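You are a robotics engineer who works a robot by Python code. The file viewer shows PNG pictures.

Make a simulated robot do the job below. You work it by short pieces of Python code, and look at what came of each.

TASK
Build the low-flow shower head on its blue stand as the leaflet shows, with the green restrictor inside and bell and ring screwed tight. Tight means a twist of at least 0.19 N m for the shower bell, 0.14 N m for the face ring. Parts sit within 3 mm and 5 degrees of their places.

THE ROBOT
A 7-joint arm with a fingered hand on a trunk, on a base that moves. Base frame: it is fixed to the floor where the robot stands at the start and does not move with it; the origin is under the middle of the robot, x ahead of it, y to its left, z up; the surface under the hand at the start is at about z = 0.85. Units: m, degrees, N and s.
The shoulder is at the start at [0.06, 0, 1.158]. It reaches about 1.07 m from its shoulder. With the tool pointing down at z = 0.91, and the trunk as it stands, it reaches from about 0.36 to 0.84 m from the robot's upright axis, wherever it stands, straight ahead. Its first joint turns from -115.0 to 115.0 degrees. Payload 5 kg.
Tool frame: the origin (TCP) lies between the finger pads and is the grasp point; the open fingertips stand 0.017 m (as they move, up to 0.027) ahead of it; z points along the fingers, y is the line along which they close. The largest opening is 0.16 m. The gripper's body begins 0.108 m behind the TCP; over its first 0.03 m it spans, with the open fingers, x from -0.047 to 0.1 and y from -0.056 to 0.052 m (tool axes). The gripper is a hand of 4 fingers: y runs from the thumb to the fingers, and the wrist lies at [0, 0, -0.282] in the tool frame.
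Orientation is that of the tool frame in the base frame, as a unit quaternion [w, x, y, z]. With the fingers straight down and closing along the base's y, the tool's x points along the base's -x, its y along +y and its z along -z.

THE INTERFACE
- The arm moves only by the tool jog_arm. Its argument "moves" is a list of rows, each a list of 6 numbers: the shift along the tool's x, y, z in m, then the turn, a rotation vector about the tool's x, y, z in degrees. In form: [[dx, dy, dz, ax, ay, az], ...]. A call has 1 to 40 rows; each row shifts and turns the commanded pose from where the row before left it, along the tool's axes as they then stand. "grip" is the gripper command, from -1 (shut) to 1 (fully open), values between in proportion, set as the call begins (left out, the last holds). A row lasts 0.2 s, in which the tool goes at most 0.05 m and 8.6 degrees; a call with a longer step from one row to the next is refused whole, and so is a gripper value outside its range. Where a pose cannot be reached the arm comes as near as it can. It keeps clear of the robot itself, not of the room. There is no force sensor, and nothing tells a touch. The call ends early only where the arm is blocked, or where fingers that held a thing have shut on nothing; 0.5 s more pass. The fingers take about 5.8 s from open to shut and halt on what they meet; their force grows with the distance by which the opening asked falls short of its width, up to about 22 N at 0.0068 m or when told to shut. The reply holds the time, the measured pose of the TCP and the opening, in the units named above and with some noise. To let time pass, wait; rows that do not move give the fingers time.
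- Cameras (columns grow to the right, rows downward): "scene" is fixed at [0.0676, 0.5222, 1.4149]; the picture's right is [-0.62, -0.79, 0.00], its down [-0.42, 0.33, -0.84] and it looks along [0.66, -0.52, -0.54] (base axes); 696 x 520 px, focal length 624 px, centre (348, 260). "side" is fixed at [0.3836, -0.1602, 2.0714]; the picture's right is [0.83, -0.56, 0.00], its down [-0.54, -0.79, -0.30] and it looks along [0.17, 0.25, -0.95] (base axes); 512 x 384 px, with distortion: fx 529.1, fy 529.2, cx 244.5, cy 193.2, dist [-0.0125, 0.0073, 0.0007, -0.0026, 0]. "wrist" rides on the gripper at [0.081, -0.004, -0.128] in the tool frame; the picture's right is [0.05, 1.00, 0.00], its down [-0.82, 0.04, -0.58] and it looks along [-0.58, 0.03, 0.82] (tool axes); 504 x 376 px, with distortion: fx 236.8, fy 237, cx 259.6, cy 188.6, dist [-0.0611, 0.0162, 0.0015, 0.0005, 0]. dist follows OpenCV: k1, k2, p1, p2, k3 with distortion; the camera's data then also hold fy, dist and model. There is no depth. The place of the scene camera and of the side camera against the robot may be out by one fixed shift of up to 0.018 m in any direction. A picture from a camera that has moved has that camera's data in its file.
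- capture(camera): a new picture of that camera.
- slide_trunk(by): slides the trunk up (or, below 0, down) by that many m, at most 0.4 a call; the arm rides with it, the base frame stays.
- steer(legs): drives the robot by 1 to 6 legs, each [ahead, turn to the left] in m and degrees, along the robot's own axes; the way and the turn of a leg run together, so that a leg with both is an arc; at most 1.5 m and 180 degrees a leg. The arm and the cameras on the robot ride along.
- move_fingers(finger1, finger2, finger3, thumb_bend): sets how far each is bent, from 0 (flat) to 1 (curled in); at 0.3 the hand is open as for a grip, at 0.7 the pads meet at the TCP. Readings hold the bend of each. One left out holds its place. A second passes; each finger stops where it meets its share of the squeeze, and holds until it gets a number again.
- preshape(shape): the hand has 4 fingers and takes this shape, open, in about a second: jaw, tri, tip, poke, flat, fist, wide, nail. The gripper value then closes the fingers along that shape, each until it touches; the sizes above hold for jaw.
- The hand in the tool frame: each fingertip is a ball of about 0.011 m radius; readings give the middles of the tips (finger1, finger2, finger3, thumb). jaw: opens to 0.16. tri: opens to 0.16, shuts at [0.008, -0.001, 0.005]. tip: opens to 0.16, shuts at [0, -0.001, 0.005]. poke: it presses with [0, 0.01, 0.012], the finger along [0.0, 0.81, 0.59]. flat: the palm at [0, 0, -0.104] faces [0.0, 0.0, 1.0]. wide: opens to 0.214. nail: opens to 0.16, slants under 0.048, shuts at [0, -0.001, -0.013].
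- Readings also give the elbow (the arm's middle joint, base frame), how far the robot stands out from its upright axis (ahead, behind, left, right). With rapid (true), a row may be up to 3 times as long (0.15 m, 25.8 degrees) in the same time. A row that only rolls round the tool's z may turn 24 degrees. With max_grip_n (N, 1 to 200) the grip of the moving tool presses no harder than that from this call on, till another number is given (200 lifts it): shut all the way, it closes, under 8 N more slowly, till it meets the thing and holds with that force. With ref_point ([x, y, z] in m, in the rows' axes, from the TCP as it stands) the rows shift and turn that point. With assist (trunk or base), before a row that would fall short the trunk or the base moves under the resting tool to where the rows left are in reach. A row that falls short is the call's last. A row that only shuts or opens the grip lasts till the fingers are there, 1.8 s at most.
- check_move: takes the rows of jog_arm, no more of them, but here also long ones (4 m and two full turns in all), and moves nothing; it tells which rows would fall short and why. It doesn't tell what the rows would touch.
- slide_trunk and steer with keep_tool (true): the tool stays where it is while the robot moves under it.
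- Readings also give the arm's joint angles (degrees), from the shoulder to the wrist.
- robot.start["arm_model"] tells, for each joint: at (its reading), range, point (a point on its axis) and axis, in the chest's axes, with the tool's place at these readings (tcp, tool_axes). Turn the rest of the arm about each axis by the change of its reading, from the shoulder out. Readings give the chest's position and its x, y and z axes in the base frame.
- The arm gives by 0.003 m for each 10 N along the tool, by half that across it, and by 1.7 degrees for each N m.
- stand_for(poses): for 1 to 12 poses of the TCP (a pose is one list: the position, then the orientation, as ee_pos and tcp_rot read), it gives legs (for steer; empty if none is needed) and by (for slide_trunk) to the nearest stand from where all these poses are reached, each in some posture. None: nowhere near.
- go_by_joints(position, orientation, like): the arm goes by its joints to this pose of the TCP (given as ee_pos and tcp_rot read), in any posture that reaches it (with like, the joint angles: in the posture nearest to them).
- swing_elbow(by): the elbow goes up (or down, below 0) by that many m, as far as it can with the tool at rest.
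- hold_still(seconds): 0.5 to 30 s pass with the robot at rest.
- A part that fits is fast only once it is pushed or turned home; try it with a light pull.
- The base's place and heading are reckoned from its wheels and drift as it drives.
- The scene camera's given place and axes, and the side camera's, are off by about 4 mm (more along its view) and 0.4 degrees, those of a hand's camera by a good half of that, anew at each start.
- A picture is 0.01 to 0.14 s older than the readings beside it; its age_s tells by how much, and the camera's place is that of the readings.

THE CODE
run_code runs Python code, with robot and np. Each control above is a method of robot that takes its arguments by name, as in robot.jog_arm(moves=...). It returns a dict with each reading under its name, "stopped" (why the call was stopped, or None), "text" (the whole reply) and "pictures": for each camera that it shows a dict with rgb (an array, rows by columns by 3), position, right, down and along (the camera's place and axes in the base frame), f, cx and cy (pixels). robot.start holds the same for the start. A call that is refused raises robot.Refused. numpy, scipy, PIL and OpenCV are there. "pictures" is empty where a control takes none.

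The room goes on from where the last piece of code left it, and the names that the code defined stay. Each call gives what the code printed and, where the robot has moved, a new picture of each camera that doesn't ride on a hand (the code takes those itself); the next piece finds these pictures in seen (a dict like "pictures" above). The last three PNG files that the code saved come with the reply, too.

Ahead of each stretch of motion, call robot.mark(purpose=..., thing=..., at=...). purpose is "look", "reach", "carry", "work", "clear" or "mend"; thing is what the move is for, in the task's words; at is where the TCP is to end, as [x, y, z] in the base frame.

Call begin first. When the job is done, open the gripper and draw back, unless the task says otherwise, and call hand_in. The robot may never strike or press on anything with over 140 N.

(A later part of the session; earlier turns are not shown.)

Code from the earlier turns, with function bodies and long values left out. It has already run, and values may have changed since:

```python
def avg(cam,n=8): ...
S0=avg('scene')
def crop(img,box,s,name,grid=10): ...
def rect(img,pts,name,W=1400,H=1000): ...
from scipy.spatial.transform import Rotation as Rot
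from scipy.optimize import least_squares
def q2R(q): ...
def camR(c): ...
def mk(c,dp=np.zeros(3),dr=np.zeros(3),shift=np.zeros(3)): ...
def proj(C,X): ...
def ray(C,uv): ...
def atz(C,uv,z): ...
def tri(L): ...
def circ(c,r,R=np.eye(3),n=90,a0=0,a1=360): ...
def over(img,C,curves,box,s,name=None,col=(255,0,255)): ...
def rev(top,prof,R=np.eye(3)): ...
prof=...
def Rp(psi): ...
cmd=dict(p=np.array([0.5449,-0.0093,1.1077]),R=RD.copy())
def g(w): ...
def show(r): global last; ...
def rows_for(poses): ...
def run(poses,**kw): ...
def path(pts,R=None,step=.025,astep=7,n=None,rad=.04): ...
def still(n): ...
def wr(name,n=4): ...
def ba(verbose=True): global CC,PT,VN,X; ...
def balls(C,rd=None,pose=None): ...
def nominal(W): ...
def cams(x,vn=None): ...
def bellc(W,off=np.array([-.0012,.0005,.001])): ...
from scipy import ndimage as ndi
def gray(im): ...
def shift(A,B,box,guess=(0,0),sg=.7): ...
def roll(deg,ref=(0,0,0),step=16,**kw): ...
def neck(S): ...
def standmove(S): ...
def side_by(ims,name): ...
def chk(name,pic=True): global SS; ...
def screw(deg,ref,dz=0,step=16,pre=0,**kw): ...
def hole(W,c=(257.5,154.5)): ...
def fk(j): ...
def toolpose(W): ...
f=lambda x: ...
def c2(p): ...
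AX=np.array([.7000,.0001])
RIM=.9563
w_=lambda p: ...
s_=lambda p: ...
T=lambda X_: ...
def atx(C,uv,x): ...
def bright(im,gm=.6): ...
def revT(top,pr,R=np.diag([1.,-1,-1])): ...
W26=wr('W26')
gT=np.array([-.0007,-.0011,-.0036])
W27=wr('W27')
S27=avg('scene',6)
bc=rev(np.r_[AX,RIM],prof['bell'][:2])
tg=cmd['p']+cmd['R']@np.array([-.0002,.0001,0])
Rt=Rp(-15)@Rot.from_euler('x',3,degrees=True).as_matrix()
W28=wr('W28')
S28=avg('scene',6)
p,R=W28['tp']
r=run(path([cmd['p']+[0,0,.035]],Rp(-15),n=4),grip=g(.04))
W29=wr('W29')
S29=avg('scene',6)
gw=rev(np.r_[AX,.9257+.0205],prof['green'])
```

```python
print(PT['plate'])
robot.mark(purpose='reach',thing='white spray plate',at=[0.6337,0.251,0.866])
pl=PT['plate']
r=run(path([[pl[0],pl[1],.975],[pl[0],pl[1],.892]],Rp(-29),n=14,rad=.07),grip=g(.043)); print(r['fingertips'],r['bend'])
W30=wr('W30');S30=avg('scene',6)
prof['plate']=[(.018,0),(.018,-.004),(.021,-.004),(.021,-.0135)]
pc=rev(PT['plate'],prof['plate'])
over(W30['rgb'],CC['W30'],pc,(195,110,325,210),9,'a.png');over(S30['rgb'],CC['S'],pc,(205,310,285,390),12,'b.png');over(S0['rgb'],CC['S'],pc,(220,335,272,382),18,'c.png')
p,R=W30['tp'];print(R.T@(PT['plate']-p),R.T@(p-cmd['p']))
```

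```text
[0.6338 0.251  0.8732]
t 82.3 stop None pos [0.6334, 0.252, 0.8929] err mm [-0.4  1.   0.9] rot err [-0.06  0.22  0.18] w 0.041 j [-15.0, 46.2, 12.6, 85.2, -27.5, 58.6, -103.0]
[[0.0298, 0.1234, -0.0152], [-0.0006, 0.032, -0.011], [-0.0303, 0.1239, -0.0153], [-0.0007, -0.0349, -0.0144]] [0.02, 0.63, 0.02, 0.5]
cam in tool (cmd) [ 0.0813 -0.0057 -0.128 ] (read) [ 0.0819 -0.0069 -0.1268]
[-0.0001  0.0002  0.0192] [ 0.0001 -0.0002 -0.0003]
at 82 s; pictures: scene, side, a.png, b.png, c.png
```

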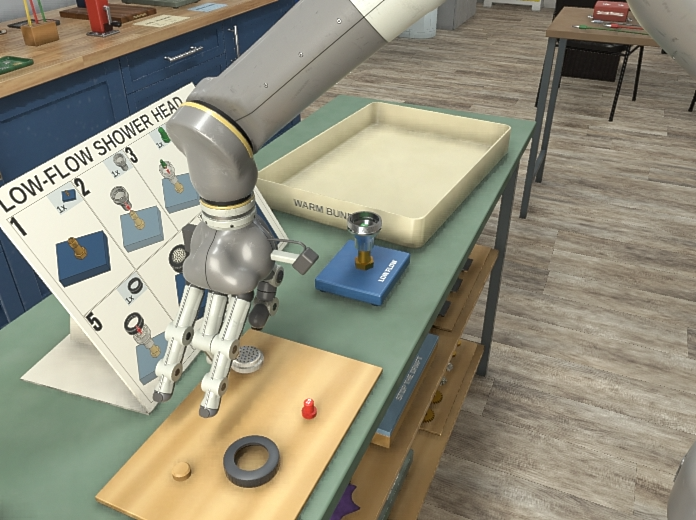

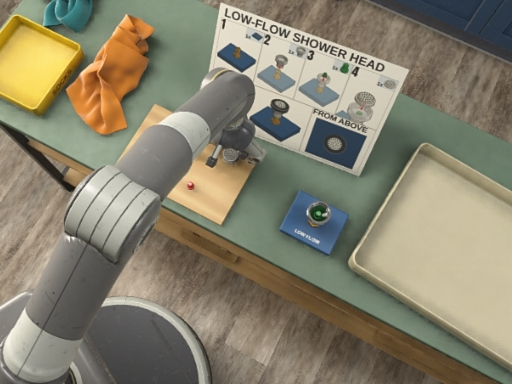

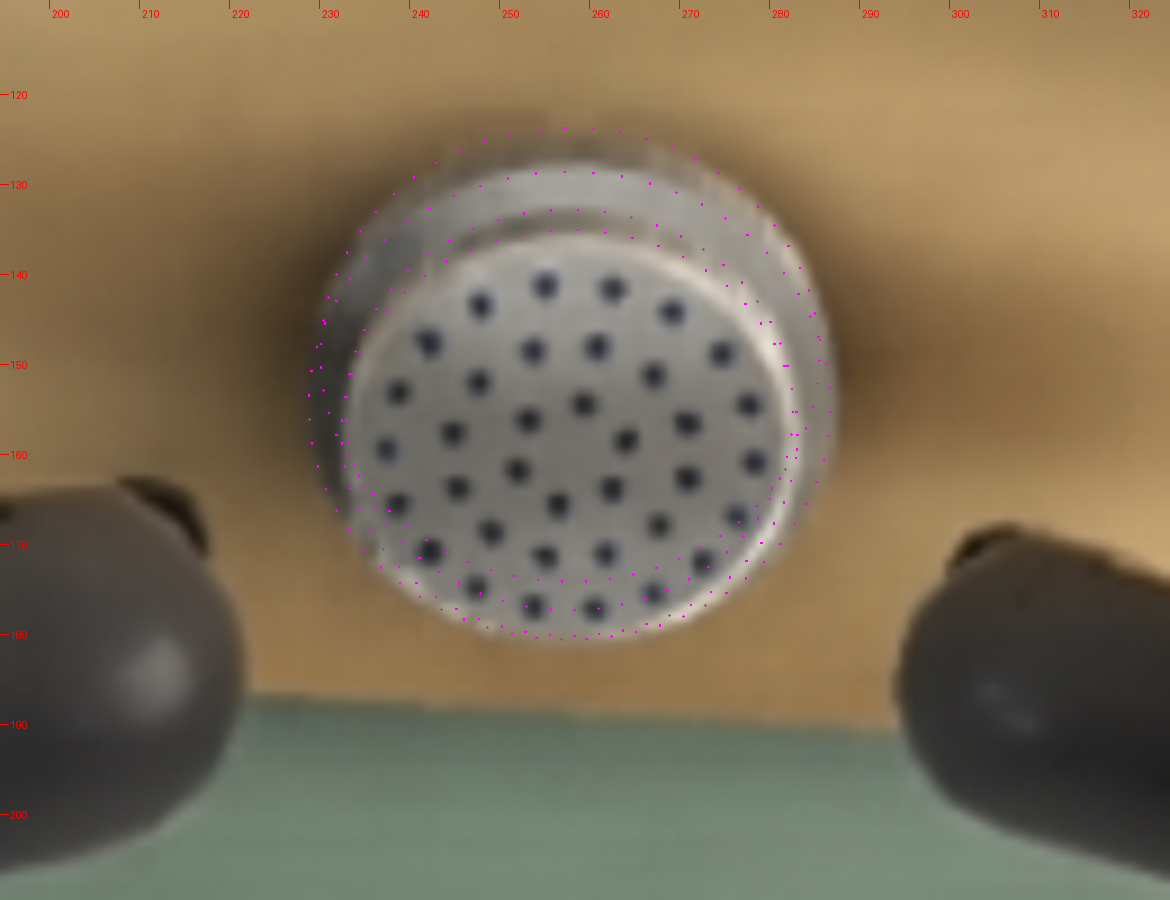

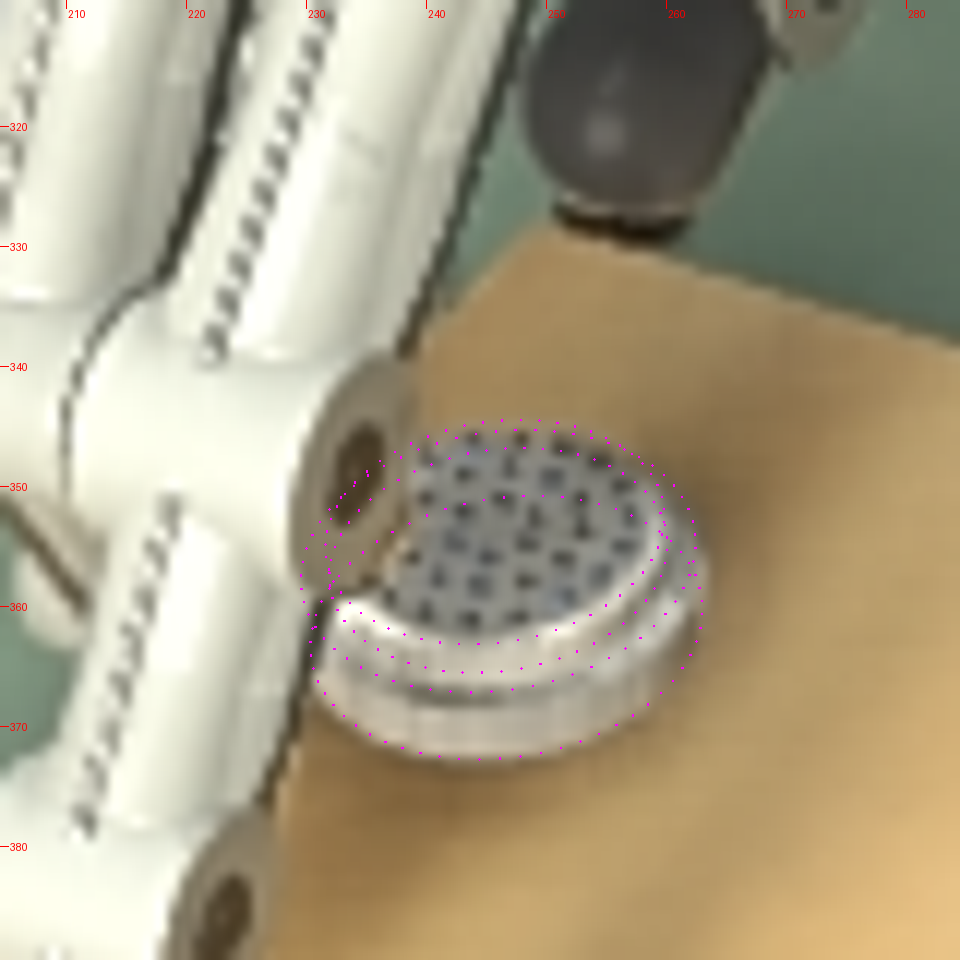

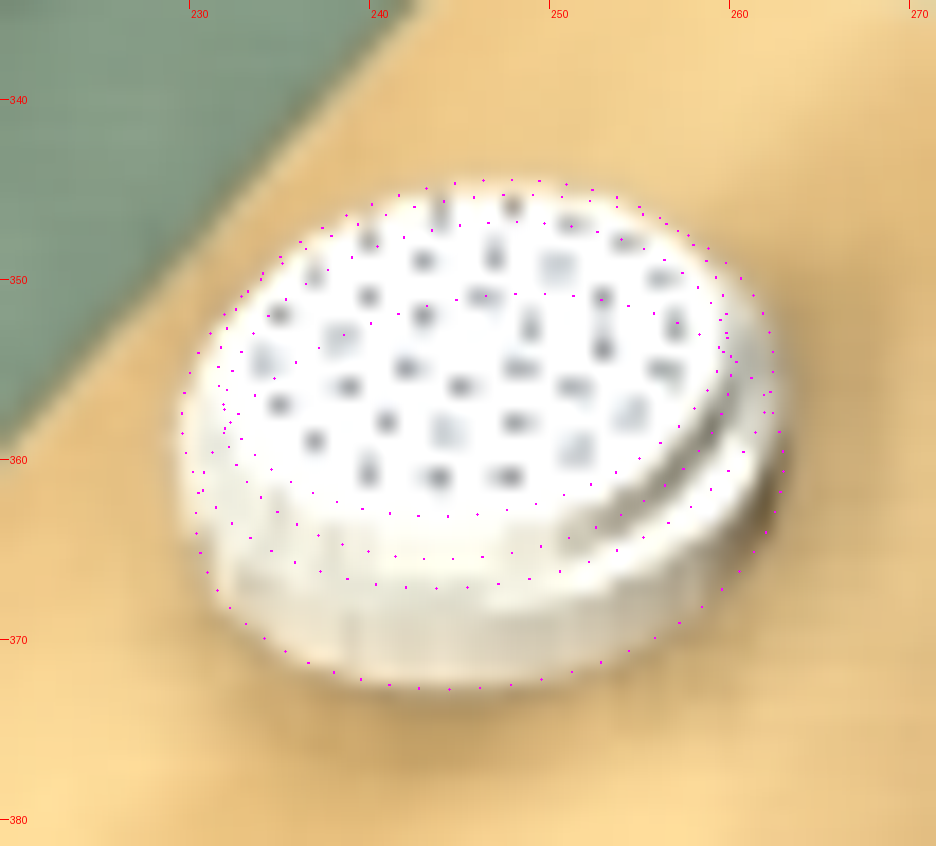

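```python
prof['plate']=[(.018,0),(.018,-.006),(.021,-.006),(.021,-.014)]
tg=cmd['p']+cmd['R']@np.array([-.0001,.0008,0]); tg[2]=.8693
r=run(path([tg],n=4),grip=g(.038))
r=run(still(1),grip=-1,max_grip_n=4); print(r['fingertips'],r['bend'])
W31=wr('W31');S31=avg('scene',6)
pT=np.array([0,-.0005,-.0038])
over(W31['rgb'],CC['T'],revT(pT,prof['plate']),(195,125,325,225),9,'a.png');over(S31['rgb'],CC['S'],rev(PT['plate'],prof['plate']),(205,310,285,390),10,'b.png')
```

```text
t 83.6 stop None pos [0.6331, 0.2514, 0.87] err mm [-0.4 -0.3  0.7] rot err [-0.17  0.19  0.18] w 0.0376 j [-15.2, 48.1, 12.4, 85.4, -27.3, 55.9, -101.7]
t 84.9 stop None pos [0.6331, 0.2514, 0.8702] err mm [-0.4 -0.3  0.9] rot err [-0.14  0.08  0.18] w 0.0261 j [-15.2, 48.1, 12.4, 85.4, -27.3, 55.9, -101.7]
[[0.0302, 0.1139, -0.0058], [-0.0003, 0.023, -0.0109], [-0.0304, 0.1149, -0.0057], [-0.0008, -0.028, -0.0141]] [0.12, 0.69, 0.09, 0.53]
cam in tool (cmd) [ 0.0811 -0.0044 -0.1286] (read) [ 0.0808 -0.0043 -0.1276]
at 85 s; pictures: scene, side, a.png, b.png
```

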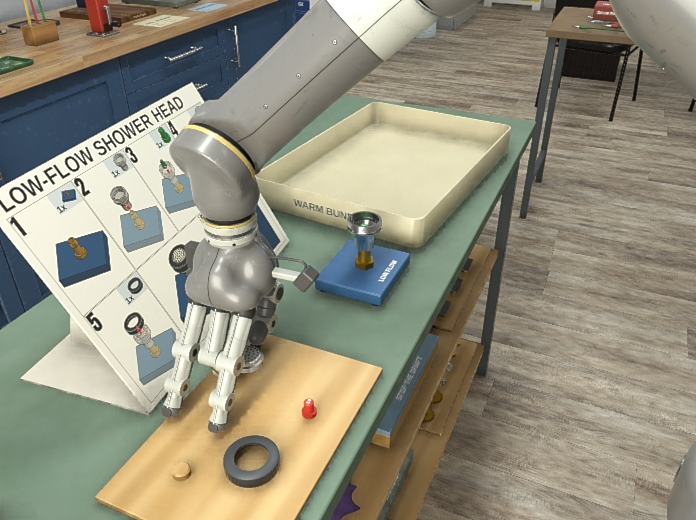

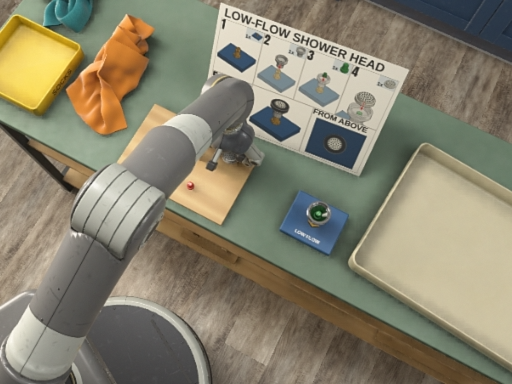

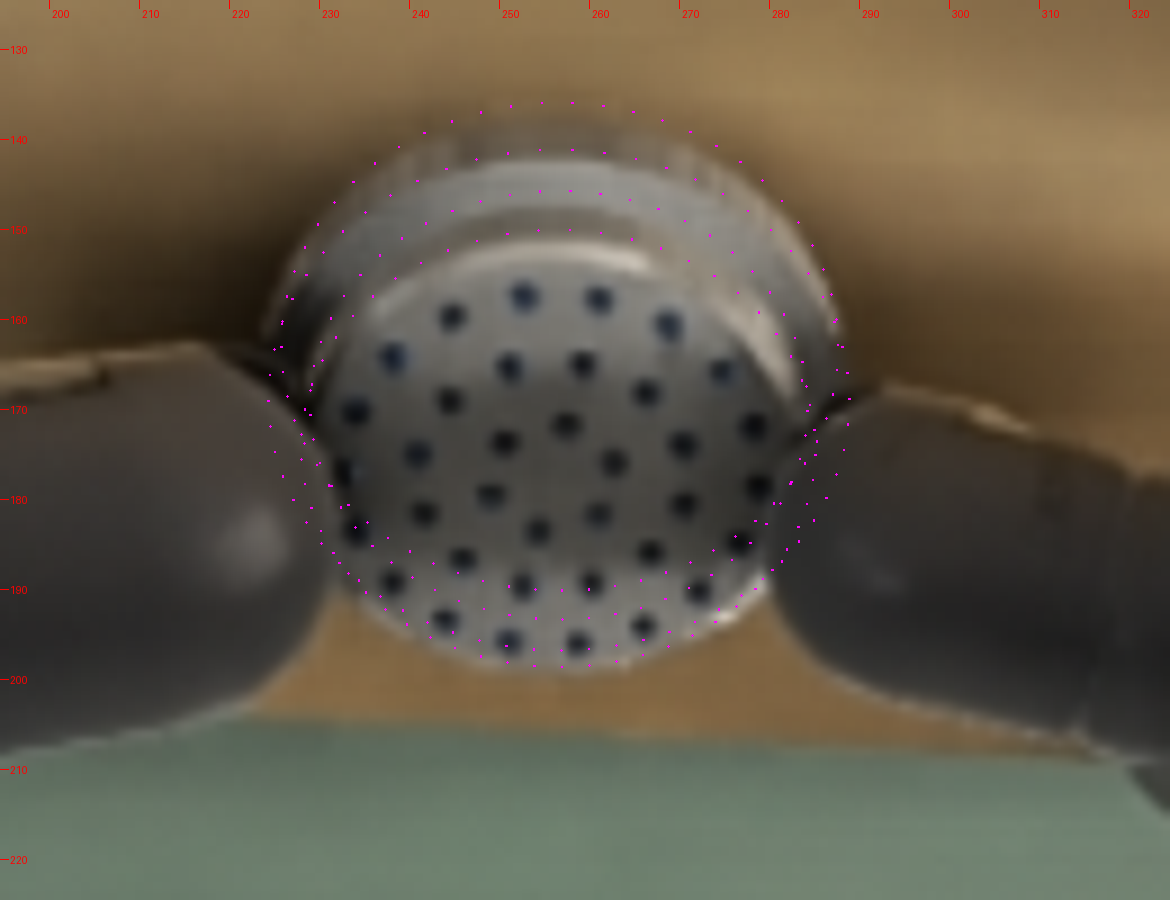

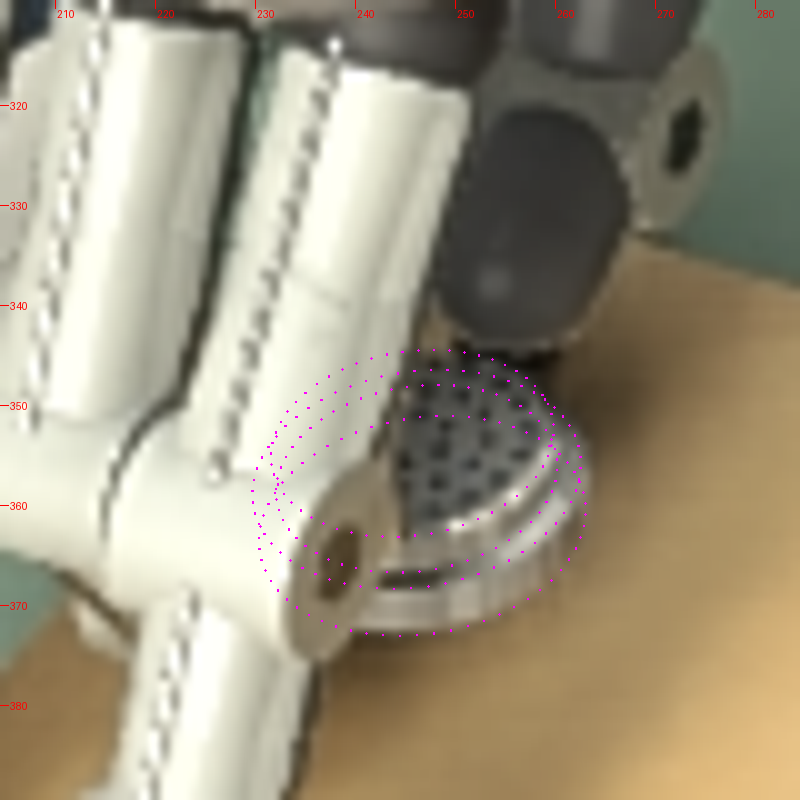

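```python
def dots(img,c,rad):
    gI=np.log(gray(img)+8); d=ndi.gaussian_filter(gI,2.4)-ndi.gaussian_filter(gI,1.0)
    mx=(d==ndi.maximum_filter(d,5))&(d>.07); out=[]
    for v,u in zip(*np.nonzero(mx)):
        if ((u-c[0])/rad[0])**2+((v-c[1])/rad[1])**2<1:
            du=.5*(d[v,u-1]-d[v,u+1])/(d[v,u-1]-2*d[v,u]+d[v,u+1]);dv=.5*(d[v-1,u]-d[v+1,u])/(d[v-1,u]-2*d[v,u]+d[v+1,u]); out.append((u+du,v+dv))
    return np.array(out)
d30=dots(W30['rgb'],(258,159),(22.5,20)); P3=np.array([atz(CC['W30'],q,.8732) for q in d30]); print(len(P3),P3.mean(0))
Pl=(P3-P3.mean(0))@Rp(-29)
def platepose(W,x0=(-.0007,-.0012,-.0038,0,0,0)):
    x=np.array(x0,float); c=proj(CC['T'],x[:3])[0]; d=dots(W['rgb'],c,(27,24))
    pr=lambda x:proj(CC['T'],x[:3]+Rot.from_rotvec(x[3:],degrees=True).apply(Pl))
    for th in (3,1.5,.6):
        q=pr(x); D=np.linalg.norm(q[:,None]-d[None],axis=2); j=D.argmin(1); ok=D.min(1)<th
        s=least_squares(lambda x:(pr(x)[ok]-d[j[ok]]).ravel(),x,x_scale=[.001]*3+[1]*3,loss='soft_l1',f_scale=.2); x=s.x
    print('plate in tool',x[:3],np.round(x[3:],1),ok.sum(),round(s.fun.std(),2)); return x
platepose(W31)
robot.mark(purpose='carry',thing='white spray plate',at=[0.700,0.0,0.956])
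r=run(path([cmd['p']+[0,0,.012]],n=2)); print(r['fingertips'],r['bend'])
W32=wr('W32'); x=platepose(W32)
over(W32['rgb'],CC['T'],revT(x[:3],prof['plate']),(195,125,325,225),7,'a.png')
```

```text
36 [0.6346 0.2516 0.8732]
plate in tool [-0.0011 -0.0009 -0.0041] [1.  0.6 0.4] 36 0.13
t 85.7 stop None pos [0.6332, 0.2507, 0.8823] err mm [-0.3 -1.   1. ] rot err [-0.14  0.08  0.18] w 0.0261 j [-15.1, 47.0, 12.6, 85.4, -27.4, 57.2, -102.2]
[[0.0293, 0.1066, -0.0006], [-0.0003, 0.023, -0.0109], [-0.0304, 0.1101, -0.0028], [-0.0008, -0.028, -0.0141]] [0.18, 0.69, 0.13, 0.53]
cam in tool (cmd) [ 0.0816 -0.0041 -0.1291] (read) [ 0.081  -0.0033 -0.128 ]
plate in tool [-0.0013 -0.0009 -0.0038] [0.8 0.4 0.5] 36 0.14
at 86 s; pictures: scene, side, a.png
```

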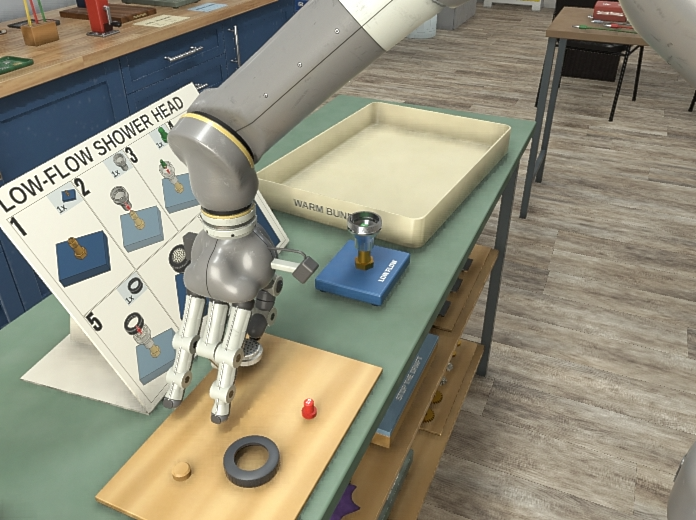

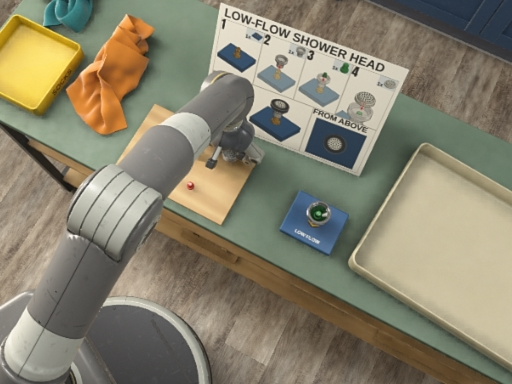

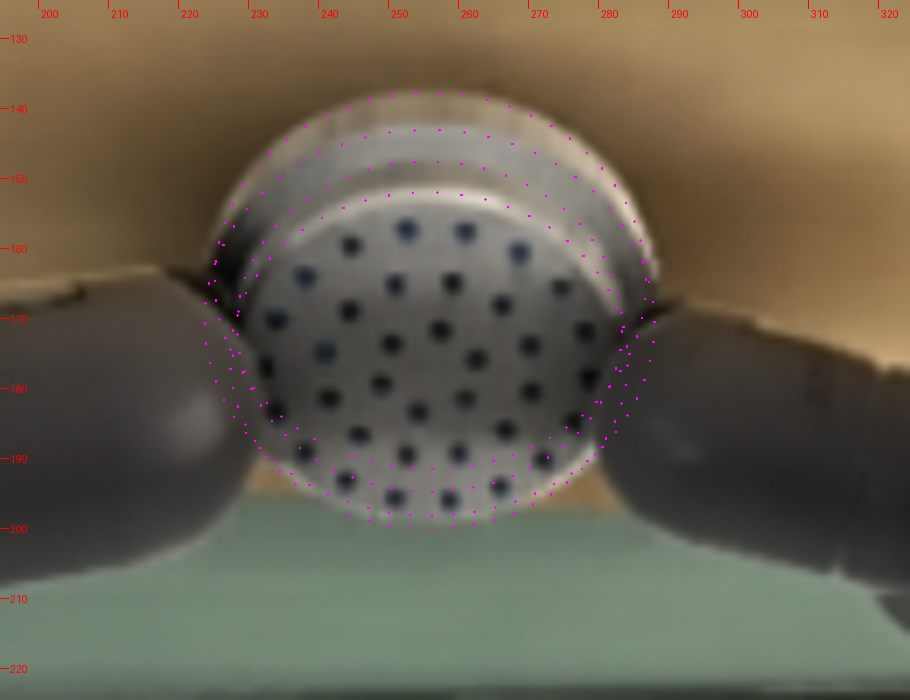

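```python
i6=np.argsort(np.linalg.norm(Pl,axis=1))[:6]; c6=Pl[i6].mean(0); Pl=Pl-c6; print(c6)
x=platepose(W32,(-.0005,-.0009,-.0038,0,0,0))
p=cmd['p']; Rt=Rp(-15); tg=np.r_[AX,.972]-Rt@np.array([x[0],x[1],0])
r=run(path([[p[0],p[1]-.005,.965],[tg[0]-.016,tg[1]+.06,1.0],[tg[0],tg[1],1.0],tg],Rt,n=19,rad=.05)); print(r['fingertips'],r['bend'])
W33=wr('W33');S33=avg('scene',6); x=platepose(W33,x)
p,R=W33['tp']; print('axis in tool',R.T@(np.r_[AX,RIM]-p))
over(bright(W33['rgb'],.8),CC['W33'],bc+rev(p+R@x[:3],prof['plate']),(205,105,315,210),10,'a.png');over(S33['rgb'],CC['S'],bc+rev(p+R@x[:3],prof['plate']),(325,175,405,245),13,'b.png')
```

```text
[ 0. -0.  0.]
plate in tool [-0.0013 -0.0009 -0.0038] [0.8 0.4 0.5] 36 0.14
t 89.9 stop None pos [0.6985, 0.0011, 0.9711] err mm [-0.   0.4 -0.9] rot err [-0.01  0.11 -0.06] w 0.0261 j [6.1, 41.1, 9.3, 80.6, -26.1, 69.3, -119.5]
[[0.0293, 0.1066, -0.0006], [-0.0003, 0.023, -0.0109], [-0.0304, 0.1101, -0.0028], [-0.0008, -0.028, -0.0141]] [0.18, 0.69, 0.13, 0.53]
cam in tool (cmd) [ 0.0801 -0.0054 -0.1287] (read) [ 0.0804 -0.0057 -0.1294]
plate in tool [-0.0013 -0.001  -0.0038] [0.6 0.  0.2] 36 0.1
axis in tool [-0.0012 -0.0009  0.0157]
at 90 s; pictures: scene, side, a.png, b.png
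```

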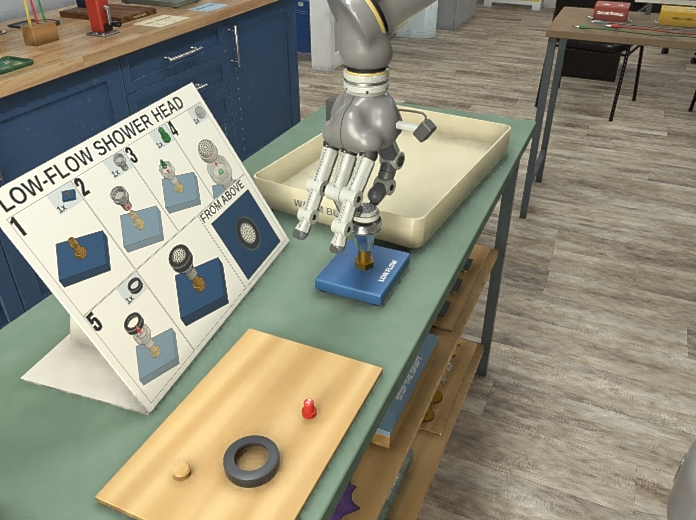

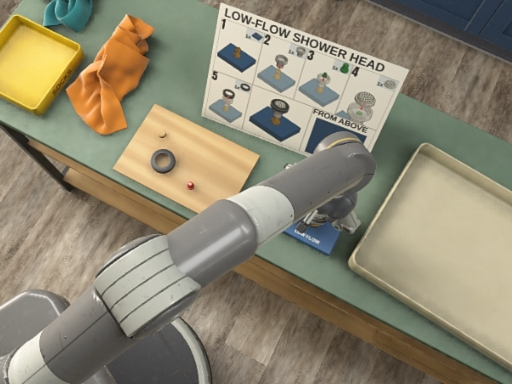

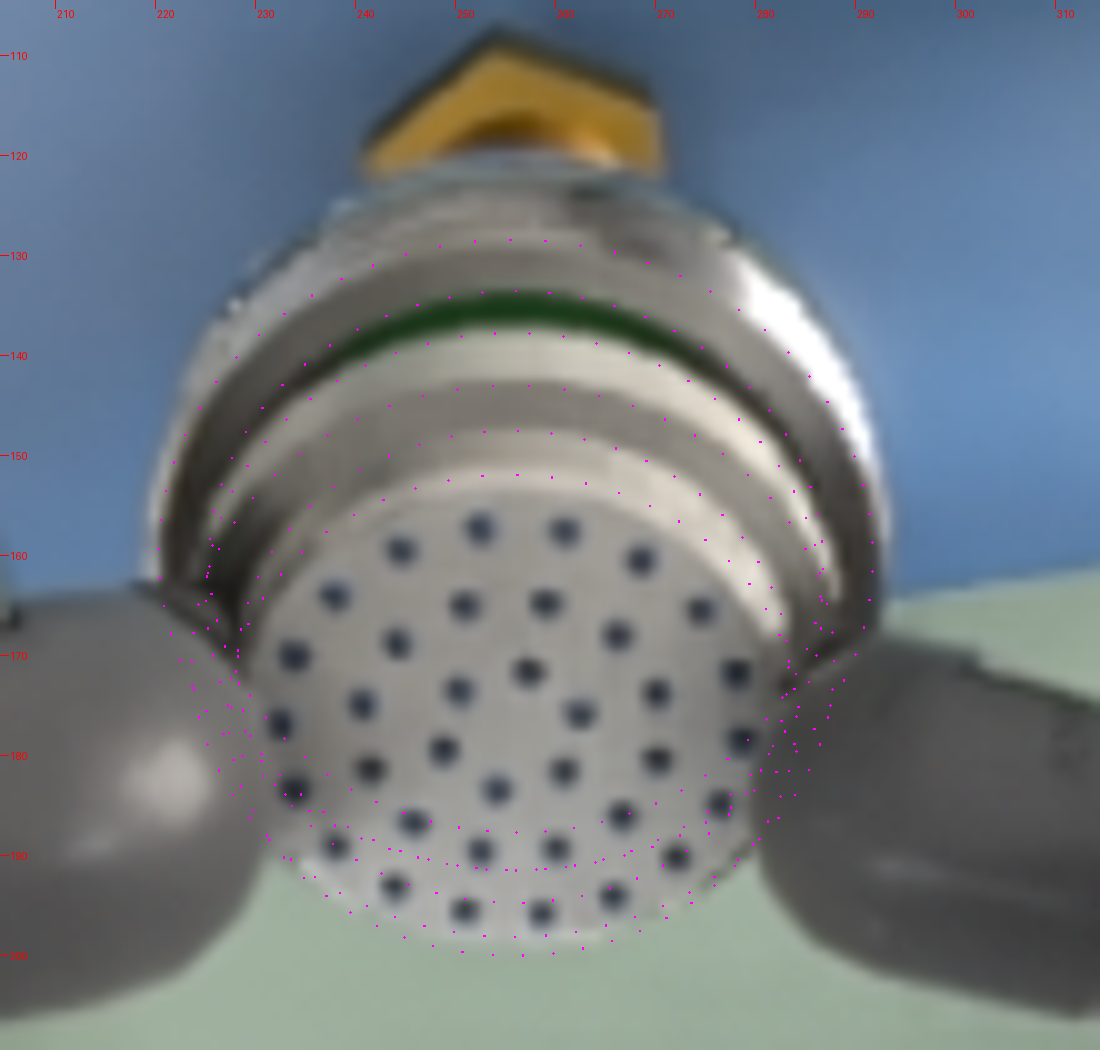

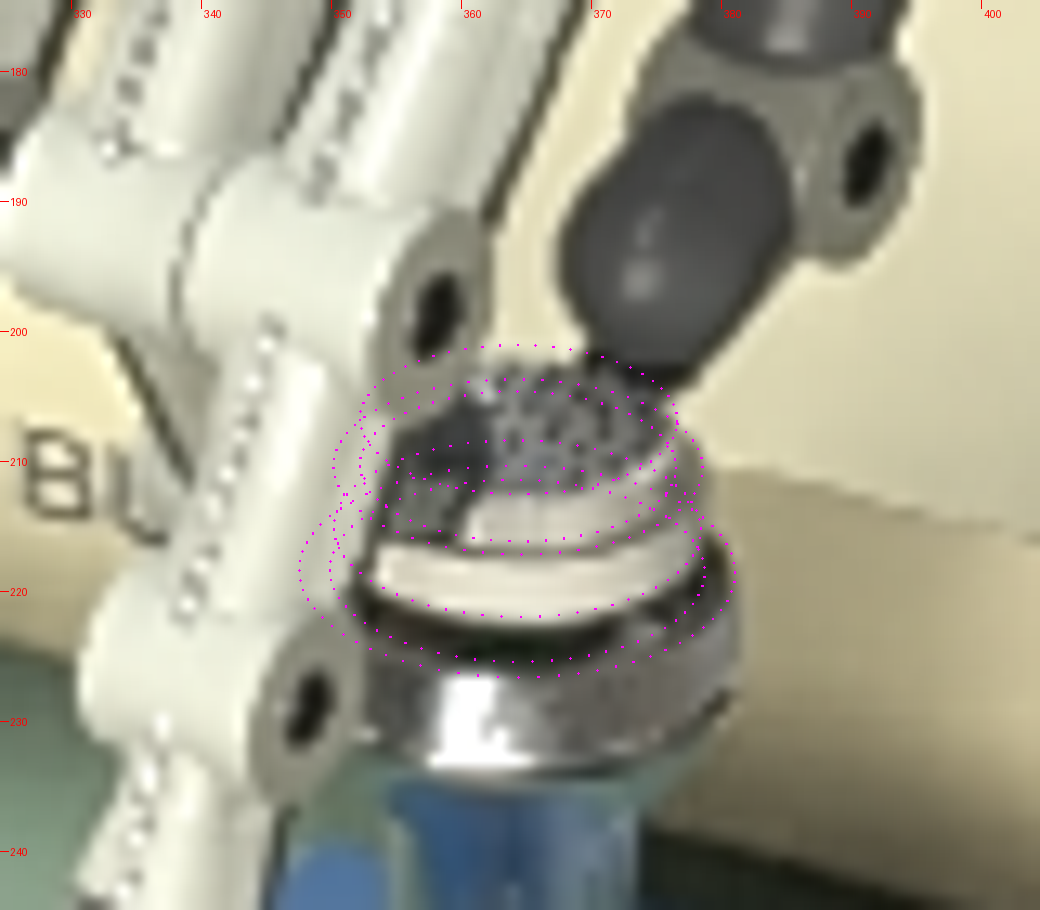

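```python
tg=cmd['p'].copy(); tg[2]=.9592
r=run(path([tg],n=5)); print(r['fingertips'],r['bend'])
W34=wr('W34');S34=avg('scene',6); x=platepose(W34,x)
p,R=W34['tp']; print('axis in tool',R.T@(np.r_[AX,RIM]-p),'plate',p+R@x[:3])
over(bright(W34['rgb'],.8),CC['W34'],bc,(205,115,315,220),9,'a.png');over(S34['rgb'],CC['S'],bc,(325,180,405,250),11,'b.png')
```

```text
t 91.3 stop None pos [0.6994, 0.0006, 0.9596] err mm [ 0.9 -0.1  0.4] rot err [ 0.1   0.13 -0.06] w 0.0261 j [6.1, 42.1, 9.3, 80.9, -25.9, 67.7, -118.8]
[[0.0293, 0.1066, -0.0006], [-0.0003, 0.023, -0.0109], [-0.0304, 0.1101, -0.0028], [-0.0008, -0.028, -0.0141]] [0.18, 0.69, 0.13, 0.53]
cam in tool (cmd) [ 0.0806 -0.0055 -0.1276] (read) [ 0.0817 -0.0053 -0.127 ]
plate in tool [-0.0013 -0.001  -0.0038] [0.7 0.3 0.2] 36 0.1
axis in tool [-0.0008 -0.0005  0.0029] plate [ 0.7006 -0.0003  0.9631]
at 91 s; pictures: scene, side, a.png, b.png
```

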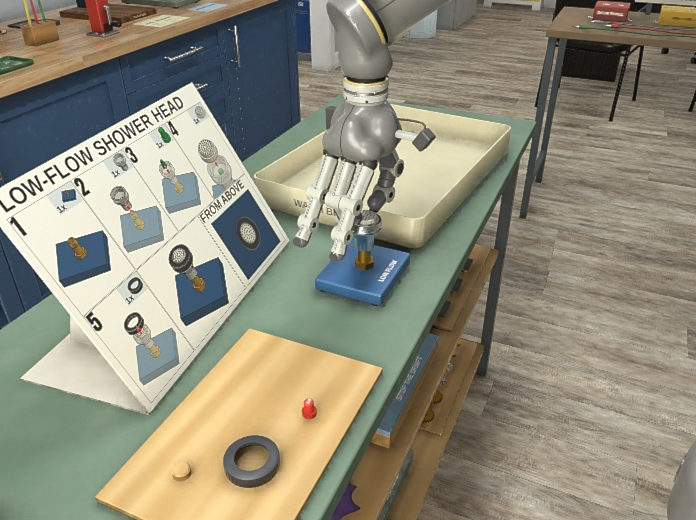

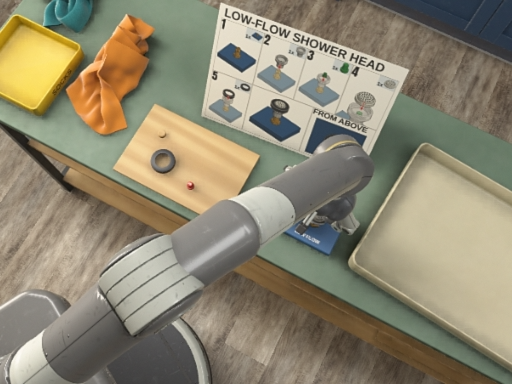

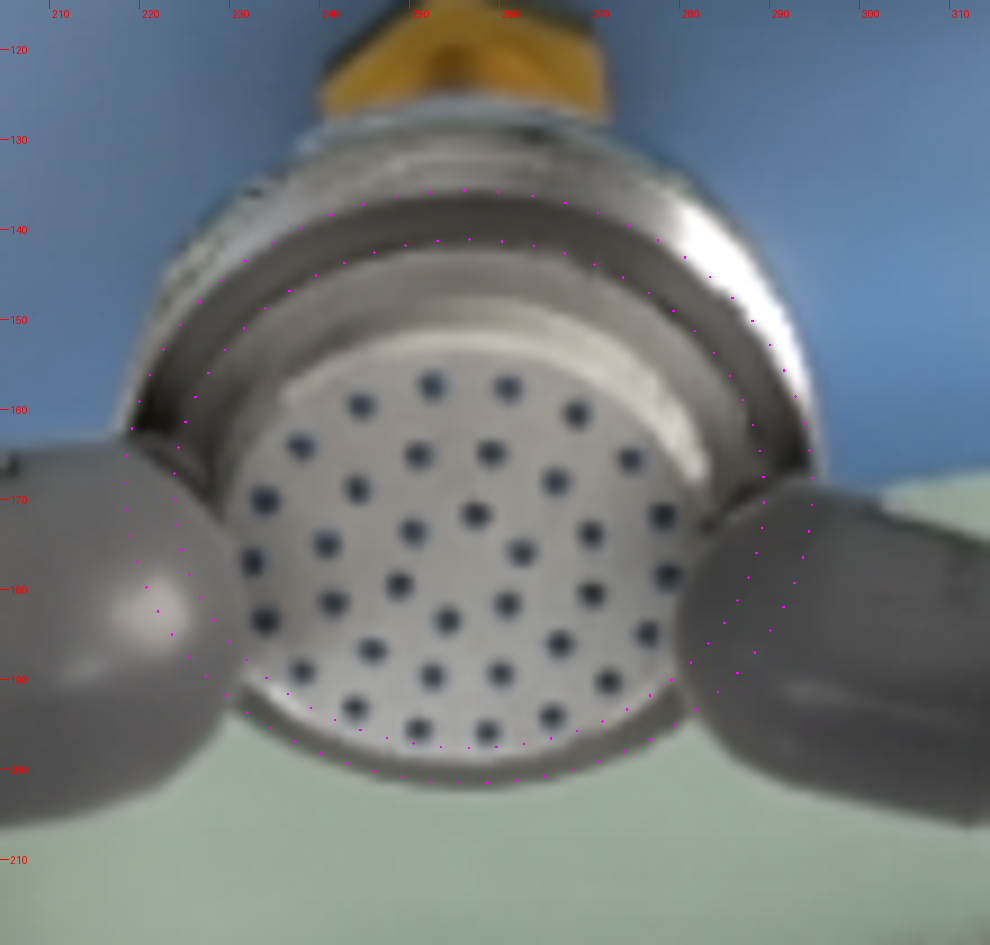

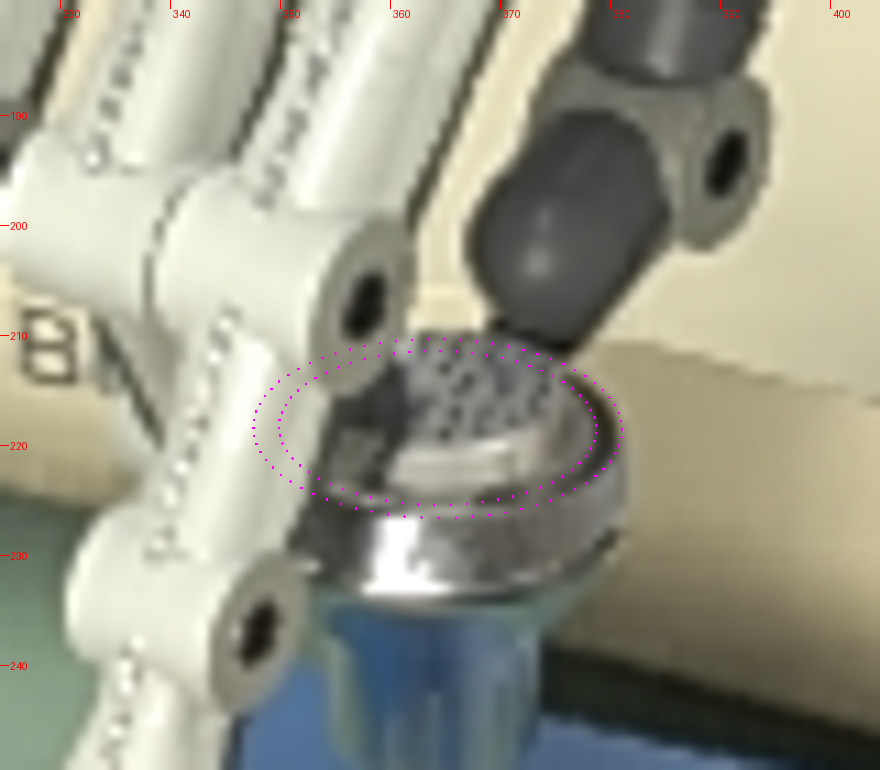

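```python
robot.mark(purpose='clear',thing='white spray plate',at=[0.6985,0.001,1.0])
r=run(still(1),grip=g(.036))
W35=wr('W35'); x=platepose(W35,x); p,R=W35['tp']; print('plate',p+R@x[:3])
r=run(path([cmd['p']+[0,0,.04]],n=3))
W36=wr('W36');S36=avg('scene',6); x2=platepose(W36,x+[0,0,.04,0,0,0]); p,R=W36['tp']; print('plate',p+R@x2[:3],standmove(S36))
over(bright(W35['rgb'],.8),CC['W35'],bc,(205,115,315,220),8,'a.png');over(S36['rgb'],CC['S'],bc,(330,190,400,255),12,'b.png')
```

```text
t 92.6 stop None pos [0.6995, 0.0006, 0.9597] err mm [ 1.  -0.1  0.5] rot err [ 0.1   0.13 -0.06] w 0.0363 j [6.1, 42.1, 9.3, 80.9, -25.9, 67.7, -118.8]
cam in tool (cmd) [ 0.0806 -0.0055 -0.1277] (read) [ 0.0818 -0.0053 -0.127 ]
plate in tool [-0.0013 -0.0012 -0.003 ] [ 0.  -0.   0.5] 36 0.12
plate [ 0.7007 -0.0005  0.9623]
t 93.7 stop None pos [0.6993, 0.0001, 1.0004] err mm [ 0.8 -0.6  1.2] rot err [ 0.   -0.   -0.06] w 0.0357 j [5.2, 39.2, 8.0, 79.3, -26.0, 72.9, -121.6]
cam in tool (cmd) [ 0.0806 -0.004  -0.1292] (read) [ 0.0812 -0.0032 -0.128 ]
plate in tool [-0.0013 -0.0015  0.0385] [0.1 0.2 0.5] 36 0.08
plate [ 0.7006 -0.0005  0.9618] [[0.18, 0.04], [0.42, 0.19]]
at 94 s; pictures: scene, side, a.png, b.png
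```

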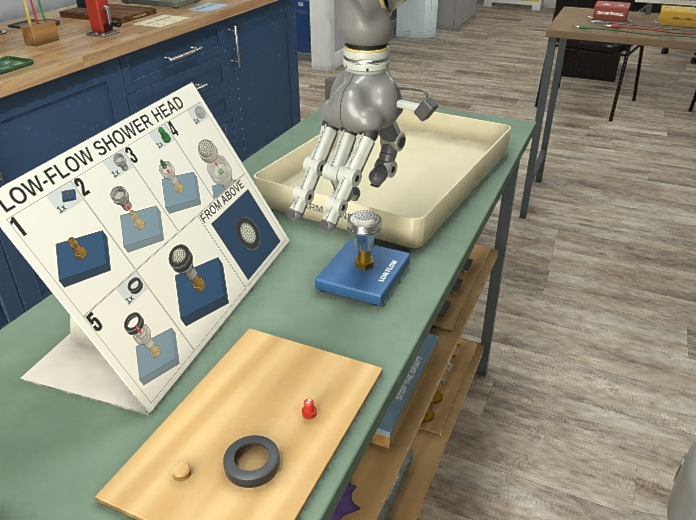

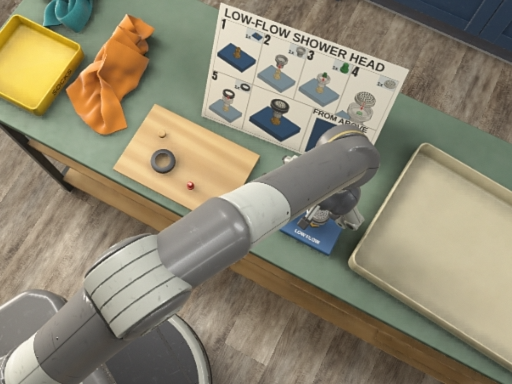

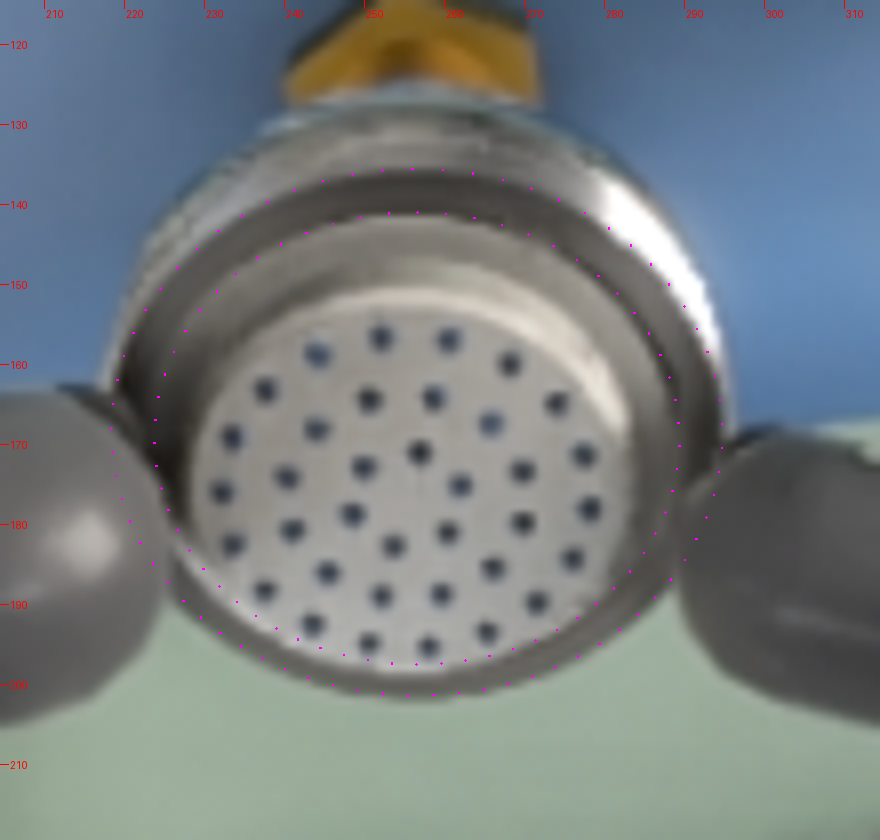

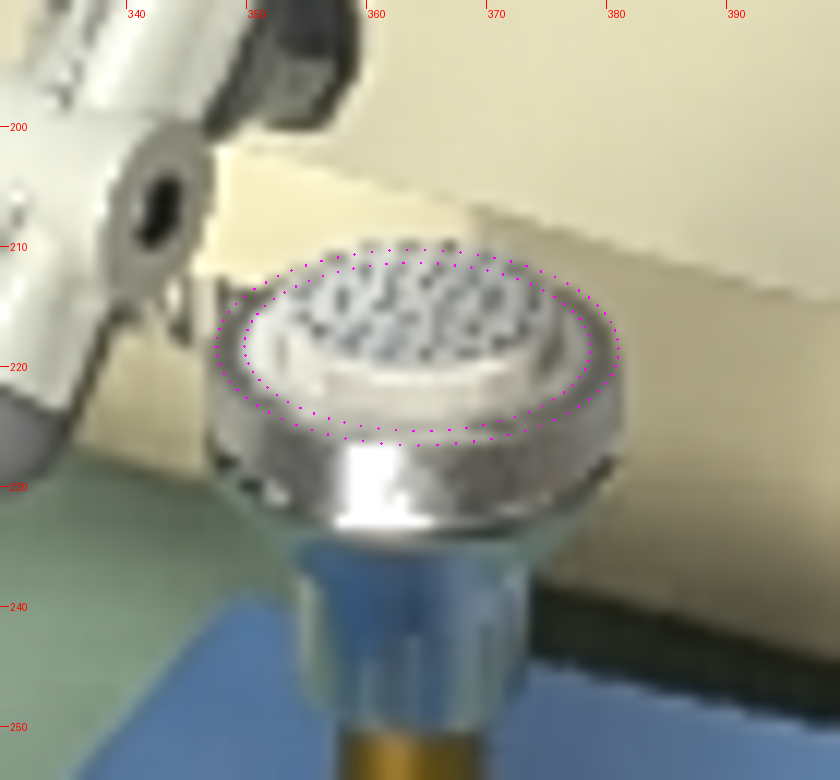

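```python
AX=np.array([.7002,-.0002]); bc=rev(np.r_[AX,RIM],prof['bell'][:2])
rg=PT['ring']; print(rg)
robot.mark(purpose='reach',thing='face ring',at=[float(rg[0]),float(rg[1]),0.88])
r=robot.preshape(shape='jaw'); show(r)
r=run(path([[rg[0],rg[1],.975],[rg[0],rg[1],.905]],Rp(-40),n=17,rad=.07),grip=g(.078),max_grip_n=10); print(r['fingertips'],r['bend'])
W37=wr('W37');S37=avg('scene',6)
rc=rev(rg,prof['ring'])
over(bright(W37['rgb'],.8),CC['W37'],rc,(170,90,350,220),7,'a.png');over(S37['rgb'],CC['S'],rc+balls(CC['S'],pose=W37['tp']),(170,380,310,500),8,'b.png')
p,R=W37['tp'];print(R.T@(rg-p),R.T@(p-cmd['p']))
over(bright(S0['rgb'],.7),CC['S'],rc,(215,428,287,494),14,'c.png')
```

```text
[0.4888 0.3298 0.8719]
t 94.6 stop None pos [0.6992, 0.0, 1.0] err mm [ 0.7 -0.7  0.8] rot err [ 0.1   0.13 -0.06] w 0.1593 j [5.2, 39.3, 8.0, 79.3, -26.0, 72.9, -121.6]
t 98.5 stop None pos [0.4895, 0.3292, 0.9057] err mm [ 0.7 -0.6  0.7] rot err [-0.04  0.11  0.23] w 0.0777 j [-24.0, 35.4, 17.0, 104.1, -27.4, 49.8, -94.1]
[[0.03, 0.0487, 0.0063], [-0.0003, 0.0487, 0.0062], [-0.0299, 0.049, 0.0064], [0.0005, -0.0521, 0.0048]] [0.51, 0.51, 0.51, 0.5]
cam in tool (cmd) [ 0.0825 -0.0047 -0.1288] (read) [ 0.0829 -0.004  -0.1279]
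[-0.0005  0.0006  0.0338] [ 0.0005 -0.0007 -0.0007]
at 99 s; pictures: scene, side, a.png, b.png, c.png
```

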